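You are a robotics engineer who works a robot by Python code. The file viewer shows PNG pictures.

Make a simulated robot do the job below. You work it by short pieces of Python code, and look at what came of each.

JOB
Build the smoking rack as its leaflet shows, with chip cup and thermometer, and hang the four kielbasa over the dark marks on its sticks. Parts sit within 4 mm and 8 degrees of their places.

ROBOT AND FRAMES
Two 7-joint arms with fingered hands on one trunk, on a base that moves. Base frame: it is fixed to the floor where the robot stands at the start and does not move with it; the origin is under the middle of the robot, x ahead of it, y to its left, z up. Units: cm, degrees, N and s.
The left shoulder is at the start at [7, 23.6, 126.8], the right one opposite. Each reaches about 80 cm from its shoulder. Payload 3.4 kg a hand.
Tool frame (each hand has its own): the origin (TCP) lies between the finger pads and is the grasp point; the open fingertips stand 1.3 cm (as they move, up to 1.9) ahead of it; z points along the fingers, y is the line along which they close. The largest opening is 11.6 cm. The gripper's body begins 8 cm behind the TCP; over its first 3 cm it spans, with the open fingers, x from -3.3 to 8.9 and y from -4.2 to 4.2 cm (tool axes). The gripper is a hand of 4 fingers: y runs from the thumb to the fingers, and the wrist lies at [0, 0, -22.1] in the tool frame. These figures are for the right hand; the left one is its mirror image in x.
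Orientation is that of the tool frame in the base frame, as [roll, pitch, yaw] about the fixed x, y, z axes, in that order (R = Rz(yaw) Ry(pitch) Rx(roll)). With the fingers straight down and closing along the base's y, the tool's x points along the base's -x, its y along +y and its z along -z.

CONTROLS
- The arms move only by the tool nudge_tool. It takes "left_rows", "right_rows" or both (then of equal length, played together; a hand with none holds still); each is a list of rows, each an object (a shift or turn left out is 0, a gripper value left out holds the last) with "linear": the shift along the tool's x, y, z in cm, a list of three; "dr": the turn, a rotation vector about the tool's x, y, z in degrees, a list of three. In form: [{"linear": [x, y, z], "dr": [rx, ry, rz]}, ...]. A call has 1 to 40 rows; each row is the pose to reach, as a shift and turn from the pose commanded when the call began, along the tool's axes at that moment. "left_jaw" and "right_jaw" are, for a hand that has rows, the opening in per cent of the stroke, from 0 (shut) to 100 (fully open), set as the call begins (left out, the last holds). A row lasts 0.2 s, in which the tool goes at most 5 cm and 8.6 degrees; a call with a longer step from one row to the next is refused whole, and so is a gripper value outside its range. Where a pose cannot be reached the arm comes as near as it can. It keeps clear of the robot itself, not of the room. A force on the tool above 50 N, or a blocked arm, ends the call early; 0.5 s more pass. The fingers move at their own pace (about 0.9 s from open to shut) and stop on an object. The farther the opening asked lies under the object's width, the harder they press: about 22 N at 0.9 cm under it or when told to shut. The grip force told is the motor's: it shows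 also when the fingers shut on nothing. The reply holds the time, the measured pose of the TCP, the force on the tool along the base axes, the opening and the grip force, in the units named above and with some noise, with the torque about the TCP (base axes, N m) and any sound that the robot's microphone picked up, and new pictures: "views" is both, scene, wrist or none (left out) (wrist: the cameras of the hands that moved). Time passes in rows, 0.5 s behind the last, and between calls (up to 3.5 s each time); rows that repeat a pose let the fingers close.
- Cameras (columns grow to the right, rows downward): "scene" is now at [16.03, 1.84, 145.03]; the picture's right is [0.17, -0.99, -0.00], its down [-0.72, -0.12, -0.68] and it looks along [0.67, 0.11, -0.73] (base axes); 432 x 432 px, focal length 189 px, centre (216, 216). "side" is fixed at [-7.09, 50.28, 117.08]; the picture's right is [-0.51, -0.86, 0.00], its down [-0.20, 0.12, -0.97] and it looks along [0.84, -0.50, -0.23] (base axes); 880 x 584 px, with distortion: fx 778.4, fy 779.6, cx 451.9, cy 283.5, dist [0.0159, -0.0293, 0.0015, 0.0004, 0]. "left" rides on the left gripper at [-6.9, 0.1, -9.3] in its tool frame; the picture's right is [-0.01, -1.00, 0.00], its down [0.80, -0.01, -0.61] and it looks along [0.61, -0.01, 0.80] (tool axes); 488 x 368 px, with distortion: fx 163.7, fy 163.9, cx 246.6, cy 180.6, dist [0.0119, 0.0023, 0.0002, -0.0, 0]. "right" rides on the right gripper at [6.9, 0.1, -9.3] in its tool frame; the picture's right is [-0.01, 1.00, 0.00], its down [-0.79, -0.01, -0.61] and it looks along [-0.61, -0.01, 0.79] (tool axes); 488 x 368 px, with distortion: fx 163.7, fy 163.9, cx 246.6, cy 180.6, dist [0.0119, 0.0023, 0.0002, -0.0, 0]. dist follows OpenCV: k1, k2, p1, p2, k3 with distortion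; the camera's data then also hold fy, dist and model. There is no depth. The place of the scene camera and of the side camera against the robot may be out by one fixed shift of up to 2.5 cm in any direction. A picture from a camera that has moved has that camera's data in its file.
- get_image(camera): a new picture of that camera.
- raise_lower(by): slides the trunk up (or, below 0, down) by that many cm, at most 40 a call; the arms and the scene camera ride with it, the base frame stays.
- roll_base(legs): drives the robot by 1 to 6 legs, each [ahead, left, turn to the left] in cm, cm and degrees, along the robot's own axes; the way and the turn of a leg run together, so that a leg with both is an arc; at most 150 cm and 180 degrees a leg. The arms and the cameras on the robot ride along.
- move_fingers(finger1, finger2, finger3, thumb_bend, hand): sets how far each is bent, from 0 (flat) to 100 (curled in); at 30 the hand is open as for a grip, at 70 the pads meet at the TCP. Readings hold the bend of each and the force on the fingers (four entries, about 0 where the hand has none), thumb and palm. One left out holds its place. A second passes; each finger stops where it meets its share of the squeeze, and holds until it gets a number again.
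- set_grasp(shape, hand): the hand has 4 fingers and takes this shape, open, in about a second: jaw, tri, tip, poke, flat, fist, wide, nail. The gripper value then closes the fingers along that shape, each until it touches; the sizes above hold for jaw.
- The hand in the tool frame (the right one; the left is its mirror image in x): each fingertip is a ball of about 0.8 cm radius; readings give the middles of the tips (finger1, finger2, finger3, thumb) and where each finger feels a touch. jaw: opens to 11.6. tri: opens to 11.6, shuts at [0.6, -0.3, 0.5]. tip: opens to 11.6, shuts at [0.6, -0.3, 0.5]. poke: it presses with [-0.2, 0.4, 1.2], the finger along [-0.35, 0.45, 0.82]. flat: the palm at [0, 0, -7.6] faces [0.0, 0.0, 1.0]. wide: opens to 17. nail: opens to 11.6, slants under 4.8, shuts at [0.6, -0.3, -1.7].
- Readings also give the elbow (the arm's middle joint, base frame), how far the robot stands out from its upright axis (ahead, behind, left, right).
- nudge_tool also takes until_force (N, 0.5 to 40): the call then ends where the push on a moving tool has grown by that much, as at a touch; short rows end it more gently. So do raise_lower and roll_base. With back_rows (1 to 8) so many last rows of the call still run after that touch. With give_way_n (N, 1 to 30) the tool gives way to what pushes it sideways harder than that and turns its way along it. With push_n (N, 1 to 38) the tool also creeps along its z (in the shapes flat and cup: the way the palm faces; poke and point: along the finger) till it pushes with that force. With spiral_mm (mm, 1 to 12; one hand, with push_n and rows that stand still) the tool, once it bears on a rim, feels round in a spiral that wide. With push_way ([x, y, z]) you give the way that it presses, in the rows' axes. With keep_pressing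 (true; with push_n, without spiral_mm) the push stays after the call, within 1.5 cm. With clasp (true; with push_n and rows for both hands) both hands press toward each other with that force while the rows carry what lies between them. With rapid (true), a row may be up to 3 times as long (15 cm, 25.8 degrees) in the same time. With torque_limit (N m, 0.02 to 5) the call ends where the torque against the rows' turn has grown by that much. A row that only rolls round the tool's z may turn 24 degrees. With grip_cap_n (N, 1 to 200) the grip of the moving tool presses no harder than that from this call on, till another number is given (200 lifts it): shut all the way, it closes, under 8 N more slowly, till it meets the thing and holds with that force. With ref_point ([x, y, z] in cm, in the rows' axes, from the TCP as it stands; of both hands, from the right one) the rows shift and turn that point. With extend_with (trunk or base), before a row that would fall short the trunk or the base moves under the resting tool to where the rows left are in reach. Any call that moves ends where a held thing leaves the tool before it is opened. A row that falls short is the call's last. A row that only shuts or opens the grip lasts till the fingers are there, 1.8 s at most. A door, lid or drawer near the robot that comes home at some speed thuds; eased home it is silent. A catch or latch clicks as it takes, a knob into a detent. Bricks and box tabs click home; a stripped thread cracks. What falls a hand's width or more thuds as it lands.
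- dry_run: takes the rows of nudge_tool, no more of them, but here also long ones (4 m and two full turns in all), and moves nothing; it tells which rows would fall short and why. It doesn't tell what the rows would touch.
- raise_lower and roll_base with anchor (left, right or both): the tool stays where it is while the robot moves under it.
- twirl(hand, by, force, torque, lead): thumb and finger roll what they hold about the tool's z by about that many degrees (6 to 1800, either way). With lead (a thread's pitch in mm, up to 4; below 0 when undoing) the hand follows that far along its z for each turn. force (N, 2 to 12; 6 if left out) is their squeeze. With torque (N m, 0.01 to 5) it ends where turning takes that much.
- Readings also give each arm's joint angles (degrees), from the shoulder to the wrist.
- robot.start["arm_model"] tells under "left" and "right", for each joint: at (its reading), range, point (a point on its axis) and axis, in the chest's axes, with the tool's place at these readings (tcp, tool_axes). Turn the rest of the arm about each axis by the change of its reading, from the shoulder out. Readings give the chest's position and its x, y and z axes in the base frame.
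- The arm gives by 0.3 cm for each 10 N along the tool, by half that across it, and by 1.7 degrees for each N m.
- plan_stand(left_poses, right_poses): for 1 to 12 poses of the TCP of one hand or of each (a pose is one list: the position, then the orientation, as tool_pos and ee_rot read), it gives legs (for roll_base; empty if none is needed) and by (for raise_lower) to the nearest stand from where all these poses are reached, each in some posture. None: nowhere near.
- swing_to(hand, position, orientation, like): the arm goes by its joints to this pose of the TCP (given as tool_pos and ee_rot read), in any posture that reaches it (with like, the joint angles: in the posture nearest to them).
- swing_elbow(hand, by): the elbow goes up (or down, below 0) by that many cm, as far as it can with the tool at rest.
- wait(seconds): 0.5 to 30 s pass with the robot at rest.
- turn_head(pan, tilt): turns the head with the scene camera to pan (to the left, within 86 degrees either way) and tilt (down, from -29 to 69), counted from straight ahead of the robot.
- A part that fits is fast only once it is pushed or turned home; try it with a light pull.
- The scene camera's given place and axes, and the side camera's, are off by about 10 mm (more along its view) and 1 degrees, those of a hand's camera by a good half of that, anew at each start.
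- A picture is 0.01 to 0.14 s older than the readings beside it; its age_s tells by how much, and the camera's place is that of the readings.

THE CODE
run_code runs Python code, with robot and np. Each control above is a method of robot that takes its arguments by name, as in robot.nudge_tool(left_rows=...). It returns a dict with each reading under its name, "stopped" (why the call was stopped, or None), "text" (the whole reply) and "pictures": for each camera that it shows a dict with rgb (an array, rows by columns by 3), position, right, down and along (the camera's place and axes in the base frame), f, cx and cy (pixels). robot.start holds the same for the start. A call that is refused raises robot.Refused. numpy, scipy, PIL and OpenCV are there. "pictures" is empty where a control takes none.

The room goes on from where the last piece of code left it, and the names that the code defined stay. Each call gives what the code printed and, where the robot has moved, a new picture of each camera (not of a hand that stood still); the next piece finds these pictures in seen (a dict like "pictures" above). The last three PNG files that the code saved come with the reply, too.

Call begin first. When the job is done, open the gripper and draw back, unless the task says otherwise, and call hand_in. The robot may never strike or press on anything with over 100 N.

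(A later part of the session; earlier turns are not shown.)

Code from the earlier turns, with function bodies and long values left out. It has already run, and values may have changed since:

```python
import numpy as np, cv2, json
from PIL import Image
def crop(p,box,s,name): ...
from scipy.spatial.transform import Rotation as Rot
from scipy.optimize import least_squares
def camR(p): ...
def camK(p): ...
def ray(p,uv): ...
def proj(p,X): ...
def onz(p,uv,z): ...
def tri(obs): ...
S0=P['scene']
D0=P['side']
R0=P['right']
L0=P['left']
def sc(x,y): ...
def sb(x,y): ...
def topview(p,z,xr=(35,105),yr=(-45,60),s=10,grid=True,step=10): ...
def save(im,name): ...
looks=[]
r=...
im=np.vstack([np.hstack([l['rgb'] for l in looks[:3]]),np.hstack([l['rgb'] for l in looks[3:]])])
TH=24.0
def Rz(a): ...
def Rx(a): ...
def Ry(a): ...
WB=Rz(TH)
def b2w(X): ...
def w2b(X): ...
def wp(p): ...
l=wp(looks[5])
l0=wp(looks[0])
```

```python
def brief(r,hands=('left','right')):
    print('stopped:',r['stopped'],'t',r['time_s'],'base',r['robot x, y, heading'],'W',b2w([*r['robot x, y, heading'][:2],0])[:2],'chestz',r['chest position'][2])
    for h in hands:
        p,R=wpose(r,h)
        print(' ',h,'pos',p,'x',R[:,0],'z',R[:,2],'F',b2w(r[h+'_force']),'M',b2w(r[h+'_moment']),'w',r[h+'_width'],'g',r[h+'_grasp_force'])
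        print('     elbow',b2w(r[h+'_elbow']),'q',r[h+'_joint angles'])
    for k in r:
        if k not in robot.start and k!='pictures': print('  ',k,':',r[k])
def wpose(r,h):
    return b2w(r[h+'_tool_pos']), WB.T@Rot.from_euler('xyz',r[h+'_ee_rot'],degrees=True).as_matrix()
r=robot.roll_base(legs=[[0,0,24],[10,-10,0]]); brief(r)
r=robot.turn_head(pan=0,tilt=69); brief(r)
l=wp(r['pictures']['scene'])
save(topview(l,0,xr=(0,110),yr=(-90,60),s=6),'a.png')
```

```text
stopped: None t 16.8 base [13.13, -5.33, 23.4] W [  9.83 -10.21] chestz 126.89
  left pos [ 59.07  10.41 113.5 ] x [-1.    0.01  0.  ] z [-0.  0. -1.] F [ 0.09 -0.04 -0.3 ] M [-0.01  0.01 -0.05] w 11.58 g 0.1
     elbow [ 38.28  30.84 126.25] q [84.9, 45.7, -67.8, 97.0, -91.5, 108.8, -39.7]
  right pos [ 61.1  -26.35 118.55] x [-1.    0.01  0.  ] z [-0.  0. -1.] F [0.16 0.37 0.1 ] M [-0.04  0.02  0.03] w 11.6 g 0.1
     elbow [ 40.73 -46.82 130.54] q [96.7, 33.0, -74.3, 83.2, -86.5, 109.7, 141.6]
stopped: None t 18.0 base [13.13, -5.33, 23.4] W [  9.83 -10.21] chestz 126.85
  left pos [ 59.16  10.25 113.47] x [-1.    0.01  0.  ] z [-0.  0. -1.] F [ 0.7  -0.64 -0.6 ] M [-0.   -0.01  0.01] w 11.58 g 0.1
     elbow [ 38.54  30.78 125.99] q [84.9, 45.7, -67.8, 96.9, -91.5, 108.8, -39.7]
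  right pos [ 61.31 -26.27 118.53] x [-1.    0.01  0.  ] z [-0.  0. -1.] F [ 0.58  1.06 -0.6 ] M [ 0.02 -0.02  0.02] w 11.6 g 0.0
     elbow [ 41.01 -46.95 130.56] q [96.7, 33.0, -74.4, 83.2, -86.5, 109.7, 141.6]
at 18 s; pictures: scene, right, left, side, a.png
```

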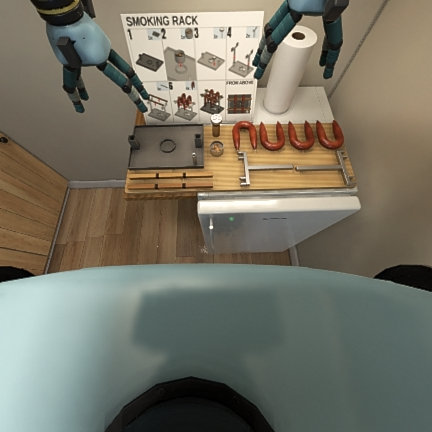

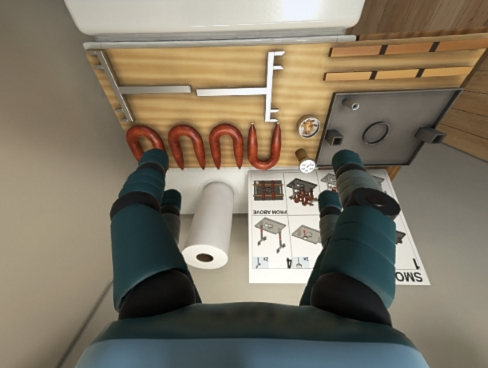

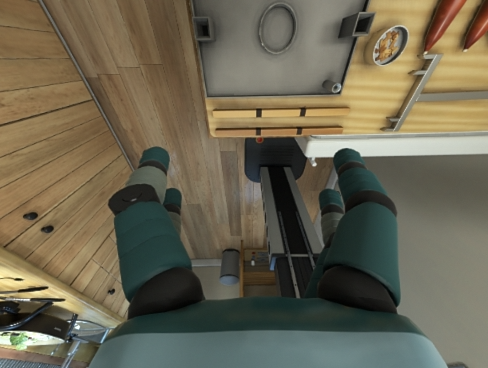

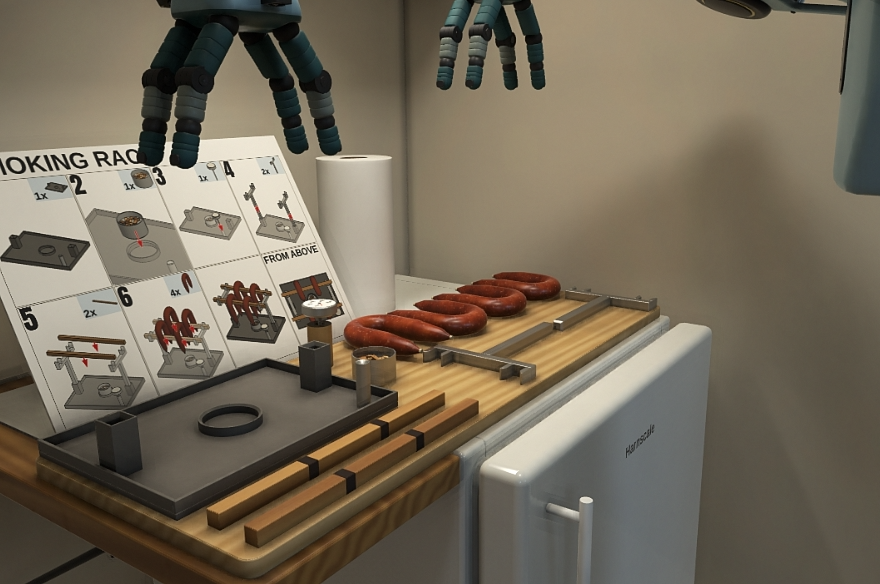

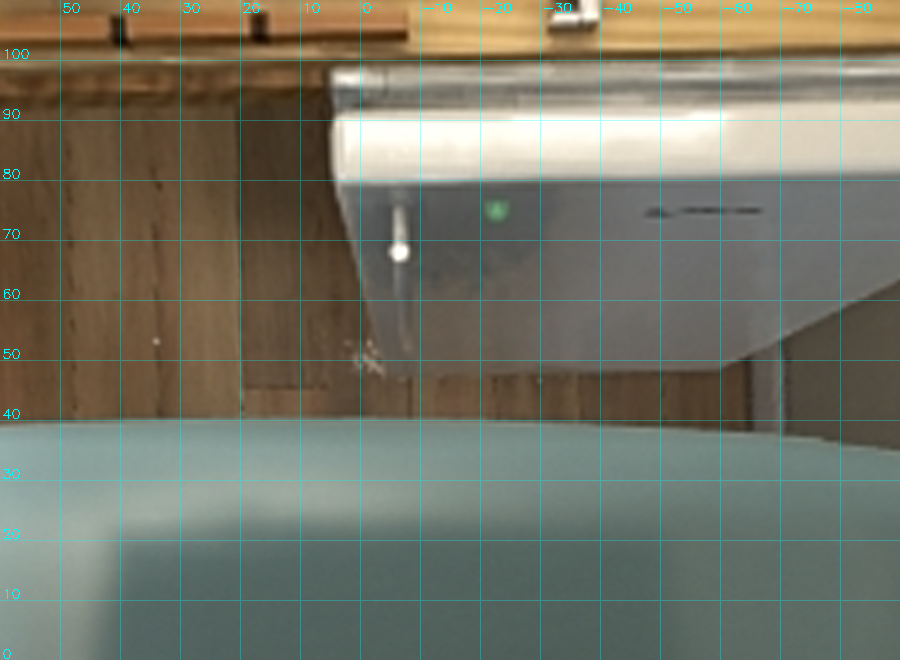

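```python
AM=robot.start['arm_model']
def fk(h,q,full=False):
    m=AM[h]; T=np.eye(4); pts=[]
    for i in range(7):
        a=np.array(m['axis'][i]);a=a/np.linalg.norm(a);p=np.array(m['point'][i])
        pts.append(T[:3,:3]@p+T[:3,3])
        R=Rot.from_rotvec(a*np.radians(q[i]-m['at'][i])).as_matrix()
        Ti=np.eye(4);Ti[:3,:3]=R;Ti[:3,3]=p-R@p; T=T@Ti
    p=T[:3,:3]@np.array(m['tcp'])+T[:3,3]; R=T[:3,:3]@np.array(m['tool_axes']).T
    return (p,R,np.array(pts)) if full else (p,R)
def chestW(r):
    return b2w(r['chest position']), WB.T@np.array(r['chest axes']).T
def fkW(h,q,ch):
    p,R,pts=fk(h,q,True); c,C=ch
    return C@p+c, C@R, pts@C.T+c
for h in ('left','right'):
    p,R,pts=fkW(h,r[h+'_joint angles'],chestW(r)); print(p,wpose(r,h)[0],np.degrees(Rot.from_matrix(R.T@wpose(r,h)[1]).magnitude()),pts[3],b2w(r[h+'_elbow']))
def ik(h,p,R,q0,ch,wq=0.02):
    lo=np.array([a[0] for a in AM[h]['range']])+1;hi=np.array([a[1] for a in AM[h]['range']])-1
    q0=np.clip(q0,lo+.1,hi-.1)
    def f(q):
        pp,RR,_=fkW(h,q,ch)
        return np.r_[pp-p,np.degrees(Rot.from_matrix(RR@R.T).as_rotvec())*.5,wq*(q-q0)*.1]
    s=least_squares(f,q0,bounds=(lo,hi),max_nfev=60)
    return s.x,np.linalg.norm(s.fun[:6])
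def frame(z,x):
    z=np.array(z,float);z/=np.linalg.norm(z);x=np.array(x,float);x=x-z*(x@z);x/=np.linalg.norm(x)
    return np.stack([x,np.cross(z,x),z],1)
DN=(0,0,-1)
def pose6(p,R): return [float(a) for a in w2b(p)]+[float(a) for a in Rot.from_matrix(WB@R).as_euler('xyz',degrees=True)]
Lp=[((70.5,17.5,105),frame(DN,(1,0,0))),((70.5,-4.5,105),frame(DN,(1,0,0))),((75.5,2,108),frame(DN,(1,0,0))),((75.5,2,120),frame(DN,(1,0,0))),((54.5,4.5,89),frame(DN,(0,1,0))),((74.5,-11,95),frame(DN,(1,0,0))),((70.5,6.5,90),frame(DN,(1,0,0)))]
Rp=[((61,-26,89),frame(DN,(0,1,0))),((61,-46,89),frame(DN,(0,-1,0))),((76,-49,89.5),frame(DN,(-1,0,0))),((60,-12,110),frame((0,1,0),(0,0,1)))]
for U,V,Z in [(16,-10,127),(16,-10,118),(18,-12,120)]:
    ch=(np.array([U+.5,V,Z]),np.eye(3)); print(U,V,Z)
    for h,PP,q0 in (('left',Lp,[85,45,-68,97,-91,108,140]),('right',Rp,[97,33,-74,83,-86,110,141])):
        for p,R in PP:
            best=None
            for d7 in (0,-90,-180,-270):
                q,e=ik(h,np.array(p),R,np.array(q0,float)+np.r_[0,0,0,0,0,0,d7],ch)
                if best is None or e<best[1]-.05: best=(q,e)
            q,e=best; print('  ',h,p,q.round(0),round(e,2),'elbow',fkW(h,q,ch)[2][3].round(0))
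```

```text
[ 58.73  10.44 113.65] [ 59.16  10.25 113.47] 0.21098132042812828 [ 38.33  30.91 126.07] [ 38.54  30.78 125.99]
[ 60.92 -26.27 118.75] [ 61.31 -26.27 118.53] 0.20686921365717736 [ 40.75 -46.64 130.48] [ 41.01 -46.95 130.56]
16 -10 127
   left (70.5, 17.5, 105) [ 79.  47. -73.  81. -99.  97. 123.] 0.0 elbow [ 44.  32. 124.]
   left (70.5, -4.5, 105) [  82.   15.  -77.   69. -101.   97.  143.] 0.0 elbow [ 50.  18. 124.]
   left (75.5, 2, 108) [  86.   16.  -76.   55. -100.   99.  128.] 0.0 elbow [ 50.  18. 126.]
   left (75.5, 2, 120) [ 99.  10. -73.  43. -97. 109. 124.] 0.0 elbow [ 50.  16. 132.]
   left (54.5, 4.5, 89) [  73.   46. -101.  114. -111.   74. -108.] 0.0 elbow [ 43.  31. 120.]
   left (74.5, -11, 95) [  77.  -15.  -82.   20. -105.   82.  125.] 0.01 elbow [ 48.   4. 122.]
   left (70.5, 6.5, 90) [  67.   29.  -81.   72. -108.   81.  132.] 0.0 elbow [ 47.  25. 118.]
   right (61, -26, 89) [  77.   41. -102.   99. -104.   71. -119.] 0.0 elbow [ 45. -50. 121.]
   right (61, -46, 89) [  71.   68.  -94.   96. -100.   69.   31.] 0.0 elbow [ 35. -58. 123.]
   right (76, -49, 89.5) [ 72.  31. -83.  30. -96.  75.  89.] 0.0 elbow [ 47. -45. 120.]
   right (60, -12, 110) [ 45.  53. -65. 103. -21.  45. 171.] 0.0 elbow [ 37. -54. 115.]
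16 -10 118
   left (70.5, 17.5, 105) [ 88.  44. -70.  78. -96. 108. 123.] 0.0 elbow [ 45.  31. 118.]
   left (70.5, -4.5, 105) [ 91.  13. -73.  66. -96. 106. 142.] 0.0 elbow [ 50.  17. 119.]
   left (75.5, 2, 108) [ 96.  12. -74.  48. -97. 107. 126.] 0.0 elbow [ 50.  17. 122.]
   left (75.5, 2, 120) [114.  -5. -80.  12. -93. 114. 108.] 0.69 elbow [ 48.   8. 129.]
   left (54.5, 4.5, 89) [  76.   49.  -88.  121. -102.   87. -108.] 0.0 elbow [ 43.  32. 113.]
   left (74.5, -11, 95) [  85.   -9.  -79.   33. -102.   92.  131.] 0.01 elbow [ 50.   7. 116.]
   left (70.5, 6.5, 90) [  74.   32.  -77.   79. -104.   91.  135.] 0.0 elbow [ 47.  26. 112.]
   right (61, -26, 89) [  81.   45.  -92.  106.  -98.   84. -119.] 0.0 elbow [ 44. -51. 115.]
   right (61, -46, 89) [ 78.  73. -88. 103. -96.  82.  31.] 0.0 elbow [ 34. -59. 116.]
   right (76, -49, 89.5) [ 80.  40. -83.  45. -96.  85.  95.] 0.0 elbow [ 46. -49. 114.]
   right (60, -12, 110) [ 73.  60. -85. 110.  -4.  39. 171.] 0.0 elbow [ 39. -56. 114.]
18 -12 120
   left (70.5, 17.5, 105) [ 84.  51. -69.  85. -95. 106. 123.] 0.0 elbow [ 44.  31. 119.]
   left (70.5, -4.5, 105) [ 87.  20. -73.  77. -96. 105. 146.] 0.0 elbow [ 52.  18. 120.]
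   left (75.5, 2, 108) [ 92.  21. -73.  63. -97. 107. 131.] 0.0 elbow [ 52.  19. 122.]
   left (75.5, 2, 120) [109.  12. -79.  43. -87. 114. 123.] 0.0 elbow [ 51.  15. 130.]
   left (54.5, 4.5, 89) [  75.   55.  -92.  126. -105.   84. -108.] 0.0 elbow [ 43.  32. 115.]
   left (74.5, -11, 95) [  81.    2.  -79.   52. -103.   93.  139.] 0.0 elbow [ 52.  10. 116.]
   left (70.5, 6.5, 90) [  71.   38.  -78.   85. -104.   89.  136.] 0.0 elbow [ 47.  26. 113.]
   right (61, -26, 89) [  81.   43.  -96.  109. -100.   81. -113.] 0.0 elbow [ 47. -52. 116.]
   right (61, -46, 89) [ 76.  74. -91. 109. -98.  79.  36.] 0.0 elbow [ 35. -61. 118.]
   right (76, -49, 89.5) [ 77.  45. -83.  58. -96.  83. 103.] 0.0 elbow [ 46. -53. 116.]
   right (60, -12, 110) [ 65.  58. -80. 114.  -9.  35. 171.] 0.0 elbow [ 41. -57. 114.]
at 18 s; pictures: none, as the robot has not moved
```

```python
X,e=tri([(S0,(193,387)),(L0,(260,140))]);print('button',X,e)
print('base front',onz(L0,(276,121),X[2]-1),onz(S0,(213,368),X[2]-1))
print('handle top',b2w(tri([(S0,sc(546,865)),(L0,(298,130)),(D0,(586,500))])[0]))
X,e=tri([(S0,sc(470,800)),(L0,(281,124)),(D0,(517,481))]);print('door corner',b2w(X),e)
print(robot.plan_stand(left_poses=[pose6(*a) for a in Lp[:5]],right_poses=[pose6(*a) for a in Rp]))
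```

```text
button [15.71 12.57 30.28] [0.6, 0.4]
base front [26.5   4.39 29.28] [23.97  4.68 29.28]
handle top [41.22 -9.15 83.11]
door corner [45.65 -5.19 85.58] [2.9, 2.5, 9.0]
solution.py:74: UserWarning: Gimbal lock detected. Setting third angle to zero since it is not possible to uniquely determine all angles.
{'stopped': None, 'text': 'legs: None\nby: None', 'legs': None, 'by': None, 'pictures': {}}
at 18 s; pictures: scene, side
```

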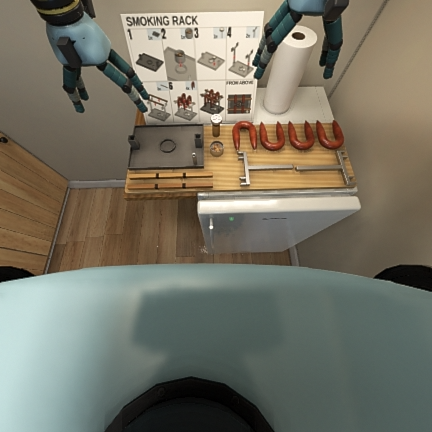

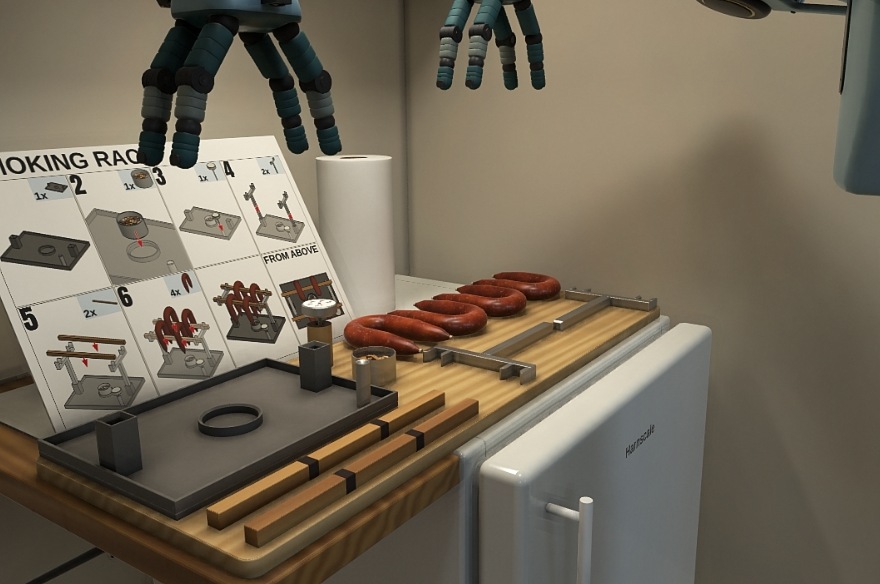

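```python
import warnings; warnings.filterwarnings('ignore')
r=robot.roll_base(legs=[[6.3,2.2,0.5]],until_force=15); brief(r)
r=robot.turn_head(pan=0,tilt=50)
r=robot.wait(seconds=1.0); brief(r)
LAST=r
CMD={h:wpose(r,h) for h in ('left','right')}
def slerp(R0,R1,t):
    return R0@Rot.from_rotvec(Rot.from_matrix(R0.T@R1).as_rotvec()*t).as_matrix()
def path(p0,R0,wps,v=2.5,w=6.0,ease=True):
    out=[]
    for p1,R1 in wps:
        p1=np.array(p1,float)
        d=np.linalg.norm(p1-p0);a=np.degrees(Rot.from_matrix(R0.T@R1).magnitude())
        n=max(1,int(np.ceil(max(d/v,a/w)-1e-6)))
        for i in range(1,n+1): out.append((p0+(p1-p0)*i/n,slerp(R0,R1,i/n)))
        p0,R0=p1,R1
    return out
def torows(p0,R0,ps):
    return [{'linear':[float(a) for a in R0.T@(p-p0)],'dr':[float(a) for a in np.degrees(Rot.from_matrix(R0.T@R).as_rotvec())]} for p,R in ps]
def sync(h=None):
    global LAST
    rs=[robot.wait(seconds=0.5)]
    LAST=rs[-1]
    for k in ([h] if h else ('left','right')): CMD[k]=wpose(LAST,k)
    return LAST
print(robot.dry_run(left_rows=torows(*CMD['left'],path(*CMD['left'],[(CMD['left'][0],Rz(90)@CMD['left'][1]),(CMD['left'][0],Rz(179)@CMD['left'][1])])))['text'])
print(robot.dry_run(left_rows=torows(*CMD['left'],path(*CMD['left'],[(CMD['left'][0],Rz(-90)@CMD['left'][1]),(CMD['left'][0],Rz(-179)@CMD['left'][1])])))['text'])
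q=np.array(r['left_joint angles']);print(fkW('left',q+np.r_[0,0,0,0,0,0,90],chestW(r))[1][:,0])
```

```text
stopped: None t 20.5 base [18.14, -0.65, 24.3] W [16.31 -7.97] chestz 126.82
  left pos [ 65.4   12.86 113.43] x [-1.  0.  0.] z [-0.  0. -1.] F [ 0.12 -0.71 -0.2 ] M [-0.01 -0.01 -0.02] w 11.58 g 0.0
     elbow [ 44.4   33.05 125.92] q [84.9, 45.7, -67.8, 96.9, -91.5, 108.8, -39.8]
  right pos [ 67.94 -23.88 118.57] x [-1.  0.  0.] z [-0. -0. -1.] F [-0.03 -0.31 -0.3 ] M [ 0.03 -0.03 -0.01] w 11.6 g 0.0
     elbow [ 47.51 -44.41 130.22] q [96.7, 33.0, -74.4, 83.1, -86.5, 109.7, 141.6]
stopped: None t 22.7 base [18.14, -0.65, 24.3] W [16.31 -7.97] chestz 126.82
  left pos [ 65.36  12.86 113.45] x [-1.  0.  0.] z [-0.  0. -1.] F [ 0.76 -0.01 -0.4 ] M [ 0.    0.01 -0.01] w 11.58 g 0.1
     elbow [ 44.4   33.05 125.92] q [84.9, 45.7, -67.8, 96.9, -91.5, 108.8, -39.7]
  right pos [ 67.89 -23.88 118.6 ] x [-1.  0.  0.] z [-0. -0. -1.] F [-0.23  0.21  0.  ] M [-0.01 -0.02 -0.01] w 11.6 g 0.0
     elbow [ 47.51 -44.41 130.22] q [96.7, 33.0, -74.4, 83.2, -86.5, 109.7, 141.6]
   left_mean force : [-0.11, 0.09, 0.0]
   right_mean force : [0.23, 0.29, -0.16]
every row is in reach
left fingertips at the last pose, as now bent (base frame): [[55.2, 31.5, 113.0], [58.7, 33.0, 113.0], [53.5, 45.1, 113.0], [50.0, 43.6, 113.0]]
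left hand would fall short: row 23, 24, 25, 26, 27, 28, 29, 30 (row 23: joint 7 at its end (1 is at the shoulder); short by 0.1 cm and 5.0 degrees; another posture of the arm reaches the last pose; with extend_with the robot looks for a place from which the rows are in reach)
left fingertips at the last pose, as now bent (base frame): [[55.4, 31.5, 113.0], [58.8, 33.1, 113.0], [53.3, 45.1, 113.0], [49.8, 43.5, 113.0]]
[-0. -1. -0.]
at 23 s; pictures: scene, right, left, side
```

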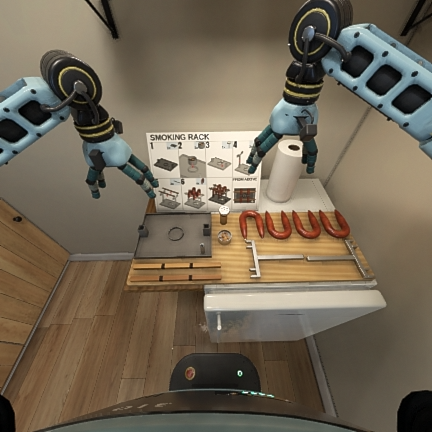

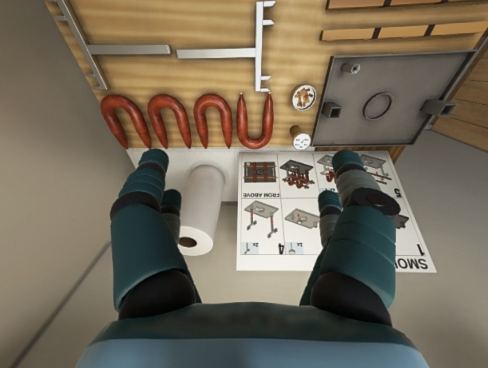

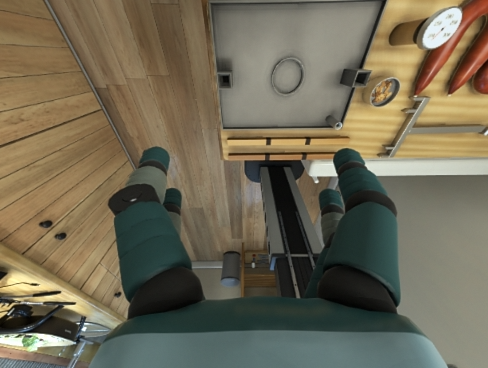

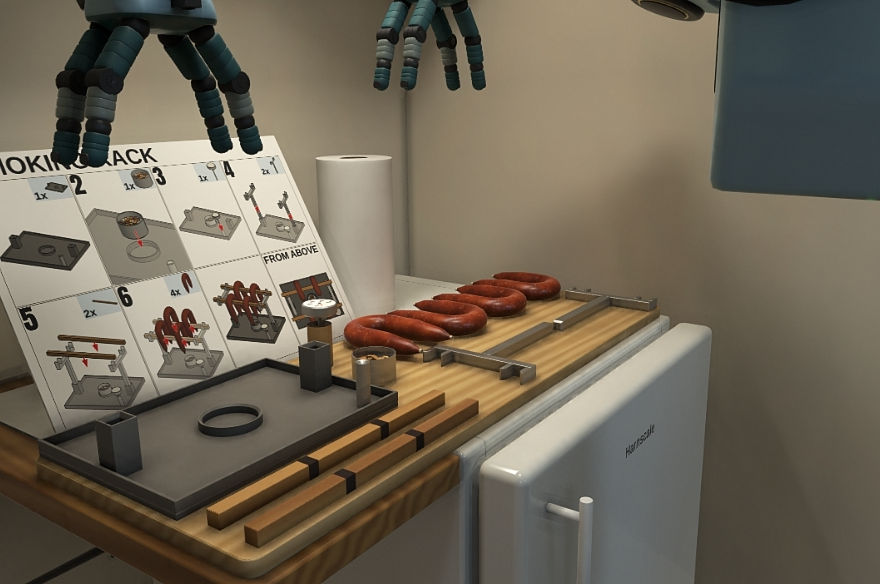

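```python
VIEWS=[]
def cur(h): return wpose(LAST,h)
def upd(r):
    global LAST
    LAST=r; return r
def go(h,wps,v=2.5,w=6.0,hold=1,check=True,show=False,**kw):
    p0,R0=cur(h)
    wps=[(p if p is not None else p0,R if R is not None else R0) for p,R in wps]
    ps=path(p0,R0,wps,v,w); ps+= [ps[-1]]*hold
    rows=torows(p0,R0,ps)
    assert len(rows)<=40,len(rows)
    if check:
        t=robot.dry_run(**{h+'_rows':rows})['text']
        if 'every row is in reach' not in t:
            print('DRY:',t); raise RuntimeError('not in reach')
    if 'jaw' in kw: kw[h+'_jaw']=kw.pop('jaw')
    r=upd(robot.nudge_tool(**{h+'_rows':rows},**kw))
    if r['stopped'] or show: brief(r,(h,))
    return r
def snap(cam,tag=''):
    g=robot.get_image(camera=cam)
    p=wp(g['pictures'][cam]); p['cam']=cam; p['tag']=tag
    if cam in ('left','right'):
        src=g if cam+'_tool_pos' in g else LAST
        p['tp'],p['tR']=wpose(src,cam)
    p['id']=len(VIEWS); VIEWS.append(p); return p
g=robot.get_image(camera='left'); print(g.keys())
def RL(yaw=0,pitch=0,roll=0):
    # left hand down, camera toward robot at yaw 0
    return Rz(yaw)@Ry(pitch)@Rx(roll)@frame(DN,(1,0,0))
def RR_(yaw=0,pitch=0,roll=0):
    return Rz(yaw)@Ry(pitch)@Rx(roll)@frame(DN,(-1,0,0))
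snap('left');snap('right');snap('side');snap('scene')
for p,R in [((67,8,106),RL(-170)),((66,8,106),RL(-130)),((66,2,106),RL(-90)),((68,6,105),RL(-45)),((68,6,104),RL(0))]:
    r=go('left',[(p,R)],show=True); snap('left')
def sheet(ps,n=3,s=1):
    ims=[cv2.resize(p['rgb'],None,fx=s,fy=s,interpolation=cv2.INTER_CUBIC) for p in ps]
    for im,p in zip(ims,ps): cv2.putText(im,str(p.get('id','')),(5,25),0,.8,(255,255,0),2)
    while len(ims)%n: ims.append(np.zeros_like(ims[0]))
    return np.vstack([np.hstack(ims[i:i+n]) for i in range(0,len(ims),n)])
save(sheet(VIEWS[4:]),'a.png')
```

```text
dict_keys(['stopped', 'text', 'taken', 'pictures'])
stopped: None t 24.9 base [18.14, -0.65, 24.3] W [16.31 -7.97] chestz 126.78
  left pos [ 66.86   8.02 106.  ] x [-0.99 -0.17 -0.  ] z [ 0. -0. -1.] F [-0.09  0.04  0.  ] M [-0.03  0.01 -0.01] w 11.58 g 0.1
     elbow [ 46.46  30.51 123.85] q [81.2, 39.0, -76.0, 93.7, -96.4, 98.6, -26.6]
   left joints allow a turn about the tool's z of : [140.0, -200.0]
stopped: None t 26.7 base [18.14, -0.65, 24.3] W [16.31 -7.97] chestz 126.78
  left pos [ 66.03   7.85 106.12] x [-0.64 -0.77 -0.  ] z [ 0.  0. -1.] F [ 0.17 -0.84  0.7 ] M [-0.02  0.01  0.  ] w 11.58 g 0.0
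     elbow [ 46.04  30.91 123.63] q [80.0, 39.7, -74.4, 95.9, -96.9, 99.7, 14.9]
   left joints allow a turn about the tool's z of : [180.0, -160.0]
stopped: None t 28.7 base [18.14, -0.65, 24.3] W [16.31 -7.97] chestz 126.78
  left pos [ 65.7    2.18 105.93] x [-0. -1. -0.] z [-0.01  0.   -1.  ] F [ 0.28 -0.35 -0.2 ] M [ 0.02 -0.01  0.04] w 11.58 g 0.1
     elbow [ 48.15  26.64 122.97] q [79.6, 29.7, -74.3, 91.8, -98.7, 100.9, 60.1]
   left joints allow a turn about the tool's z of : [230.0, -110.0]
stopped: None t 31.1 base [18.14, -0.65, 24.3] W [16.31 -7.97] chestz 126.78
  left pos [ 68.44   6.1  105.09] x [ 0.71 -0.71  0.01] z [ 0. -0. -1.] F [0.13 0.05 0.4 ] M [-0.   -0.03  0.02] w 11.58 g 0.0
     elbow [ 47.29  27.92 122.48] q [77.6, 33.2, -72.2, 88.4, -101.2, 100.0, 97.7]
   left joints allow a turn about the tool's z of : [270.0, -70.0]
stopped: None t 33.2 base [18.14, -0.65, 24.3] W [16.31 -7.97] chestz 126.79
  left pos [ 67.97   5.85 103.93] x [ 1. -0.  0.] z [ 0.  0. -1.] F [-0.22 -0.01  0.2 ] M [ 0.    0.03 -0.01] w 11.58 g 0.2
     elbow [ 47.19  28.04 121.53] q [75.8, 33.2, -71.9, 89.2, -102.3, 99.9, 143.1]
   left joints allow a turn about the tool's z of : [310.0, -30.0]
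at 33 s; pictures: scene, left, side, a.png
```

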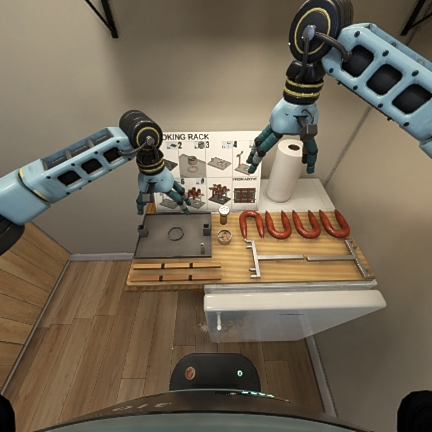

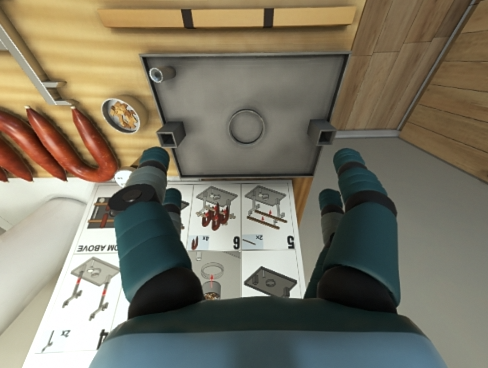

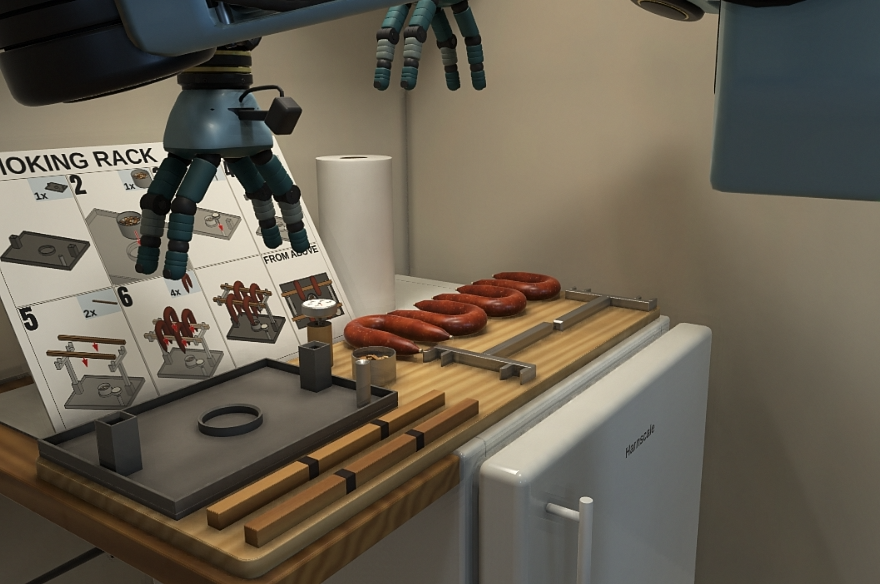

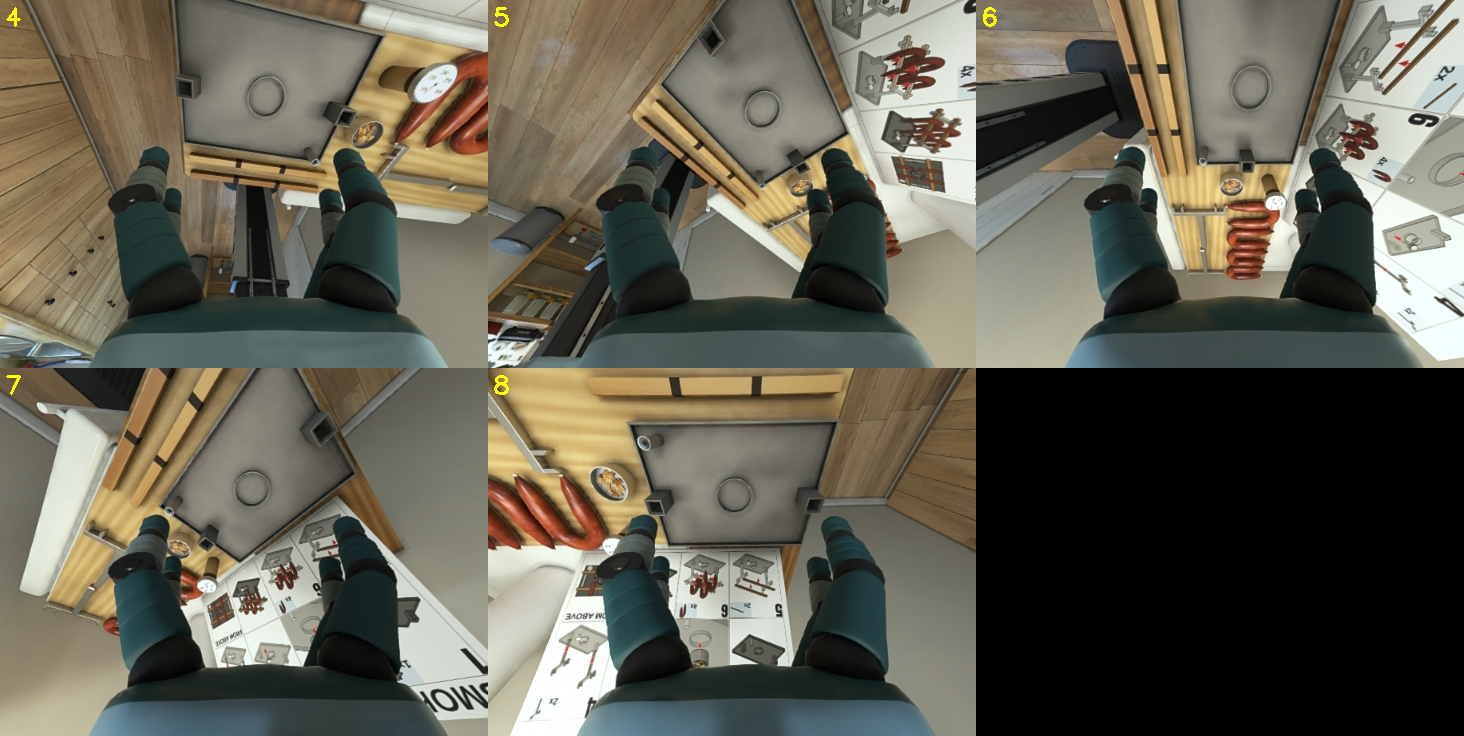

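```python
for i in range(5):
    r=sync(); p,R=cur('left'); g=wp(robot.get_image(camera='left')['pictures']['left'])
    print(p,r['left_ee_rot'],r['left_joint angles'],'cam',g['position'],R.T@(g['position']-p),R.T@g['along'])
for v in VIEWS:
    if 'tp' in v: print(v['id'],v['cam'],v['tR'].T@(v['position']-v['tp']),np.round(v['tR'].T@v['along'],4),np.round(v['tR'].T@v['right'],4))
```

```text
[ 67.95   5.85 103.91] [-179.9, 0.1, 23.8] [75.8, 33.2, -71.9, 89.2, -102.3, 99.8, 143.0] cam [ 61.05   5.8  113.29] [-6.92  0.05 -9.37] [ 0.61 -0.01  0.79]
[ 67.96   5.84 103.91] [-179.9, 0.1, 23.8] [75.8, 33.2, -71.9, 89.2, -102.3, 99.8, 143.0] cam [ 61.05   5.81 113.29] [-6.93  0.04 -9.37] [ 0.61 -0.01  0.79]
[ 67.96   5.84 103.91] [-179.9, 0.1, 23.8] [75.8, 33.2, -71.9, 89.2, -102.3, 99.8, 143.0] cam [ 61.05   5.81 113.29] [-6.93  0.04 -9.37] [ 0.61 -0.01  0.79]
[ 67.96   5.84 103.91] [-179.9, 0.1, 23.8] [75.8, 33.2, -71.9, 89.2, -102.3, 99.8, 143.0] cam [ 61.05   5.81 113.29] [-6.93  0.04 -9.37] [ 0.61 -0.01  0.79]
[ 67.96   5.84 103.91] [-179.9, 0.1, 23.8] [75.8, 33.2, -71.9, 89.2, -102.3, 99.8, 143.0] cam [ 61.05   5.81 113.29] [-6.93  0.04 -9.37] [ 0.61 -0.01  0.79]
0 left [-6.94  0.16 -9.39] [ 0.61 -0.01  0.79] [-0.01 -1.   -0.  ]
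1 right [ 7.04  0.17 -9.23] [-0.61 -0.    0.8 ] [-0.01  1.   -0.  ]
4 left [-6.88  0.23 -9.34] [ 0.61 -0.01  0.79] [-0.01 -1.   -0.  ]
5 left [-7.03  0.23 -9.27] [ 0.61 -0.01  0.79] [-0.01 -1.    0.  ]
6 left [-6.88 -0.11 -9.2 ] [ 0.61 -0.01  0.79] [-0.01 -1.   -0.  ]
7 left [-6.89  0.06 -9.28] [ 0.61 -0.01  0.8 ] [-0.01 -1.   -0.  ]
8 left [-6.91  0.05 -9.38] [ 0.61 -0.01  0.8 ] [-0.01 -1.   -0.  ]
at 36 s; pictures: scene, side
```

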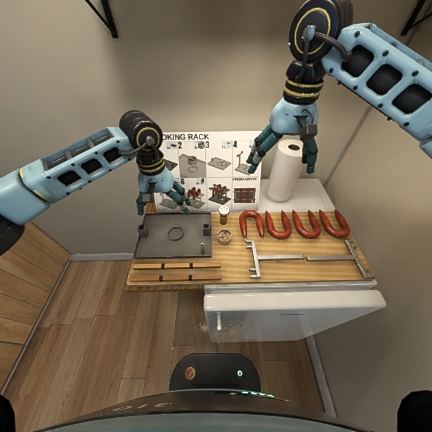

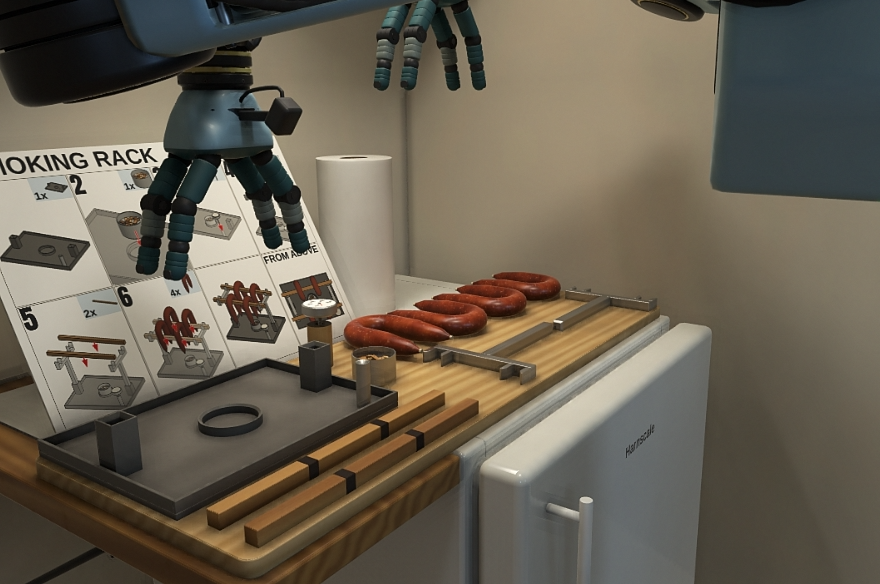

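```python
np.set_printoptions(precision=3)
v=VIEWS[0]
Rm={}; tm={'left':np.array([-6.92,0.09,-9.31]),'right':np.array([6.92,0.09,-9.31])}
Ls=[x for x in VIEWS if x['cam']=='left']
Rm['left']=Rot.from_matrix([x['tR'].T@camR(x).T for x in Ls]).mean().as_matrix()
def toolfromcam(x):
    R=camR(x).T@Rm[x['cam']].T; return x['position']-R@tm[x['cam']],R
cp,cR=toolfromcam(Ls[0])
tg=[((67,8,106),RL(-170)),((66,8,106),RL(-130)),((66,2,106),RL(-90)),((68,6,105),RL(-45)),((68,6,104),RL(0))]
for a,b,(p,R) in zip(Ls[:-1],Ls[1:],tg):
    dp=a['tR'].T@(np.array(p)-a['tp']); dR=a['tR'].T@R
    cp=cp+cR@dp; cR=cR@dR
    pc,Rc=toolfromcam(b)
    print('cmd',cp,'cam-cmd',pc-cp,np.degrees(Rot.from_matrix(Rc@cR.T).as_rotvec()),'read-cmd',b['tp']-cp,np.degrees(Rot.from_matrix(b['tR']@cR.T).as_rotvec()))
print(Rm['left'])
```

```text
cmd [ 67.017   8.037 106.093] cam-cmd [-0.225  0.109 -0.058] [-0.067 -0.09  -0.054] read-cmd [-0.155 -0.019 -0.093] [-0.071 -0.146 -0.12 ]
cmd [ 66.155   8.017 106.095] cam-cmd [-0.177 -0.001 -0.005] [-0.018 -0.083  0.114] read-cmd [-0.123 -0.166  0.025] [ 0.006 -0.211  0.08 ]
cmd [ 66.114   2.166 105.976] cam-cmd [-0.225 -0.02  -0.162] [ 0.14   0.246 -0.012] read-cmd [-0.419  0.011 -0.046] [ 0.107  0.189 -0.02 ]
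cmd [ 68.421   5.988 105.046] cam-cmd [0.055 0.126 0.001] [-0.009 -0.014 -0.053] read-cmd [0.018 0.113 0.044] [-0.105 -0.023 -0.02 ]
cmd [ 67.982   5.889 103.956] cam-cmd [-0.015 -0.011  0.037] [-0.023  0.038 -0.215] read-cmd [-0.016 -0.037 -0.026] [-0.005 -0.023 -0.12 ]
[[-0.009  0.794  0.607]
 [-1.    -0.006 -0.006]
 [-0.001 -0.607  0.794]]
at 36 s; pictures: none, as the robot has not moved
```

```python
CMD={'left':(cp,cR),'right':cur('right')}
def go(h,wps,v=2.5,w=6.0,hold=1,check=True,show=False,base=None,**kw):
    p0,R0=CMD[h] if base is None else base
    wps=[(p if p is not None else p0,R if R is not None else R0) for p,R in wps]
    ps=path(p0,R0,wps,v,w); ps+= [ps[-1]]*hold
    rows=torows(p0,R0,ps)
    assert len(rows)<=40,len(rows)
    if check:
        t=robot.dry_run(**{h+'_rows':rows})['text']
        if 'every row is in reach' not in t:
            print('DRY:',t); raise RuntimeError('not in reach')
    if 'jaw' in kw: kw[h+'_jaw']=float(kw.pop('jaw'))
    r=upd(robot.nudge_tool(**{h+'_rows':rows},**kw))
    CMD[h]=ps[-1]
    m=cur(h)
    if r['stopped'] or 'push_n' in kw or 'give_way_n' in kw: CMD[h]=m
    elif np.linalg.norm(m[0]-ps[-1][0])>0.45: print('OFF by',m[0]-ps[-1][0])
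    if r['stopped'] or show: brief(r,(h,))
    return r
n0=len(VIEWS)
for p,R in [((74,6,106),RL(0,-15)),((75,-4,106),RL(-10,-20,-10)),((72,-9,104),RL(-20,0,-15)),((66,-8,102),RL(0,10,0)),((63,-4,100),RL(-50,10,0)),((64,0,99),RL(-90,20,0)),((62,12,99),RL(-90,0,15)),((68,16,100),RL(-30,15,10)),((66,6,99),RL(0,0,0))]:
    r=go('left',[(p,R)]); x=snap('left'); print(x['id'],toolfromcam(x)[0]-p,x['tp']-p)
save(sheet(VIEWS[n0:]),'a.png')
save(cv2.resize(np.ascontiguousarray(VIEWS[n0]['rgb'][::-1,::-1]),None,fx=3,fy=3,interpolation=cv2.INTER_CUBIC),'b.png')
```

```text
9 [-0.052  0.001 -0.058] [-0.011  0.005 -0.02 ]
10 [ 0.138  0.244 -0.03 ] [-0.039  0.213  0.   ]
11 [-0.112 -0.028  0.029] [-0.052  0.02  -0.02 ]
12 [-0.052  0.003 -0.147] [-0.12 -0.03  0.  ]
13 [-0.064 -0.027 -0.146] [-0.167  0.019 -0.05 ]
14 [-0.045  0.066 -0.034] [-0.243  0.085 -0.02 ]
15 [-0.113 -0.093  0.109] [-0.082 -0.04   0.21 ]
16 [-0.124 -0.038  0.051] [-0.138 -0.13   0.03 ]
17 [-0.254 -0.137  0.068] [-0.105 -0.08  -0.03 ]
at 54 s; pictures: scene, left, side, a.png, b.png
```

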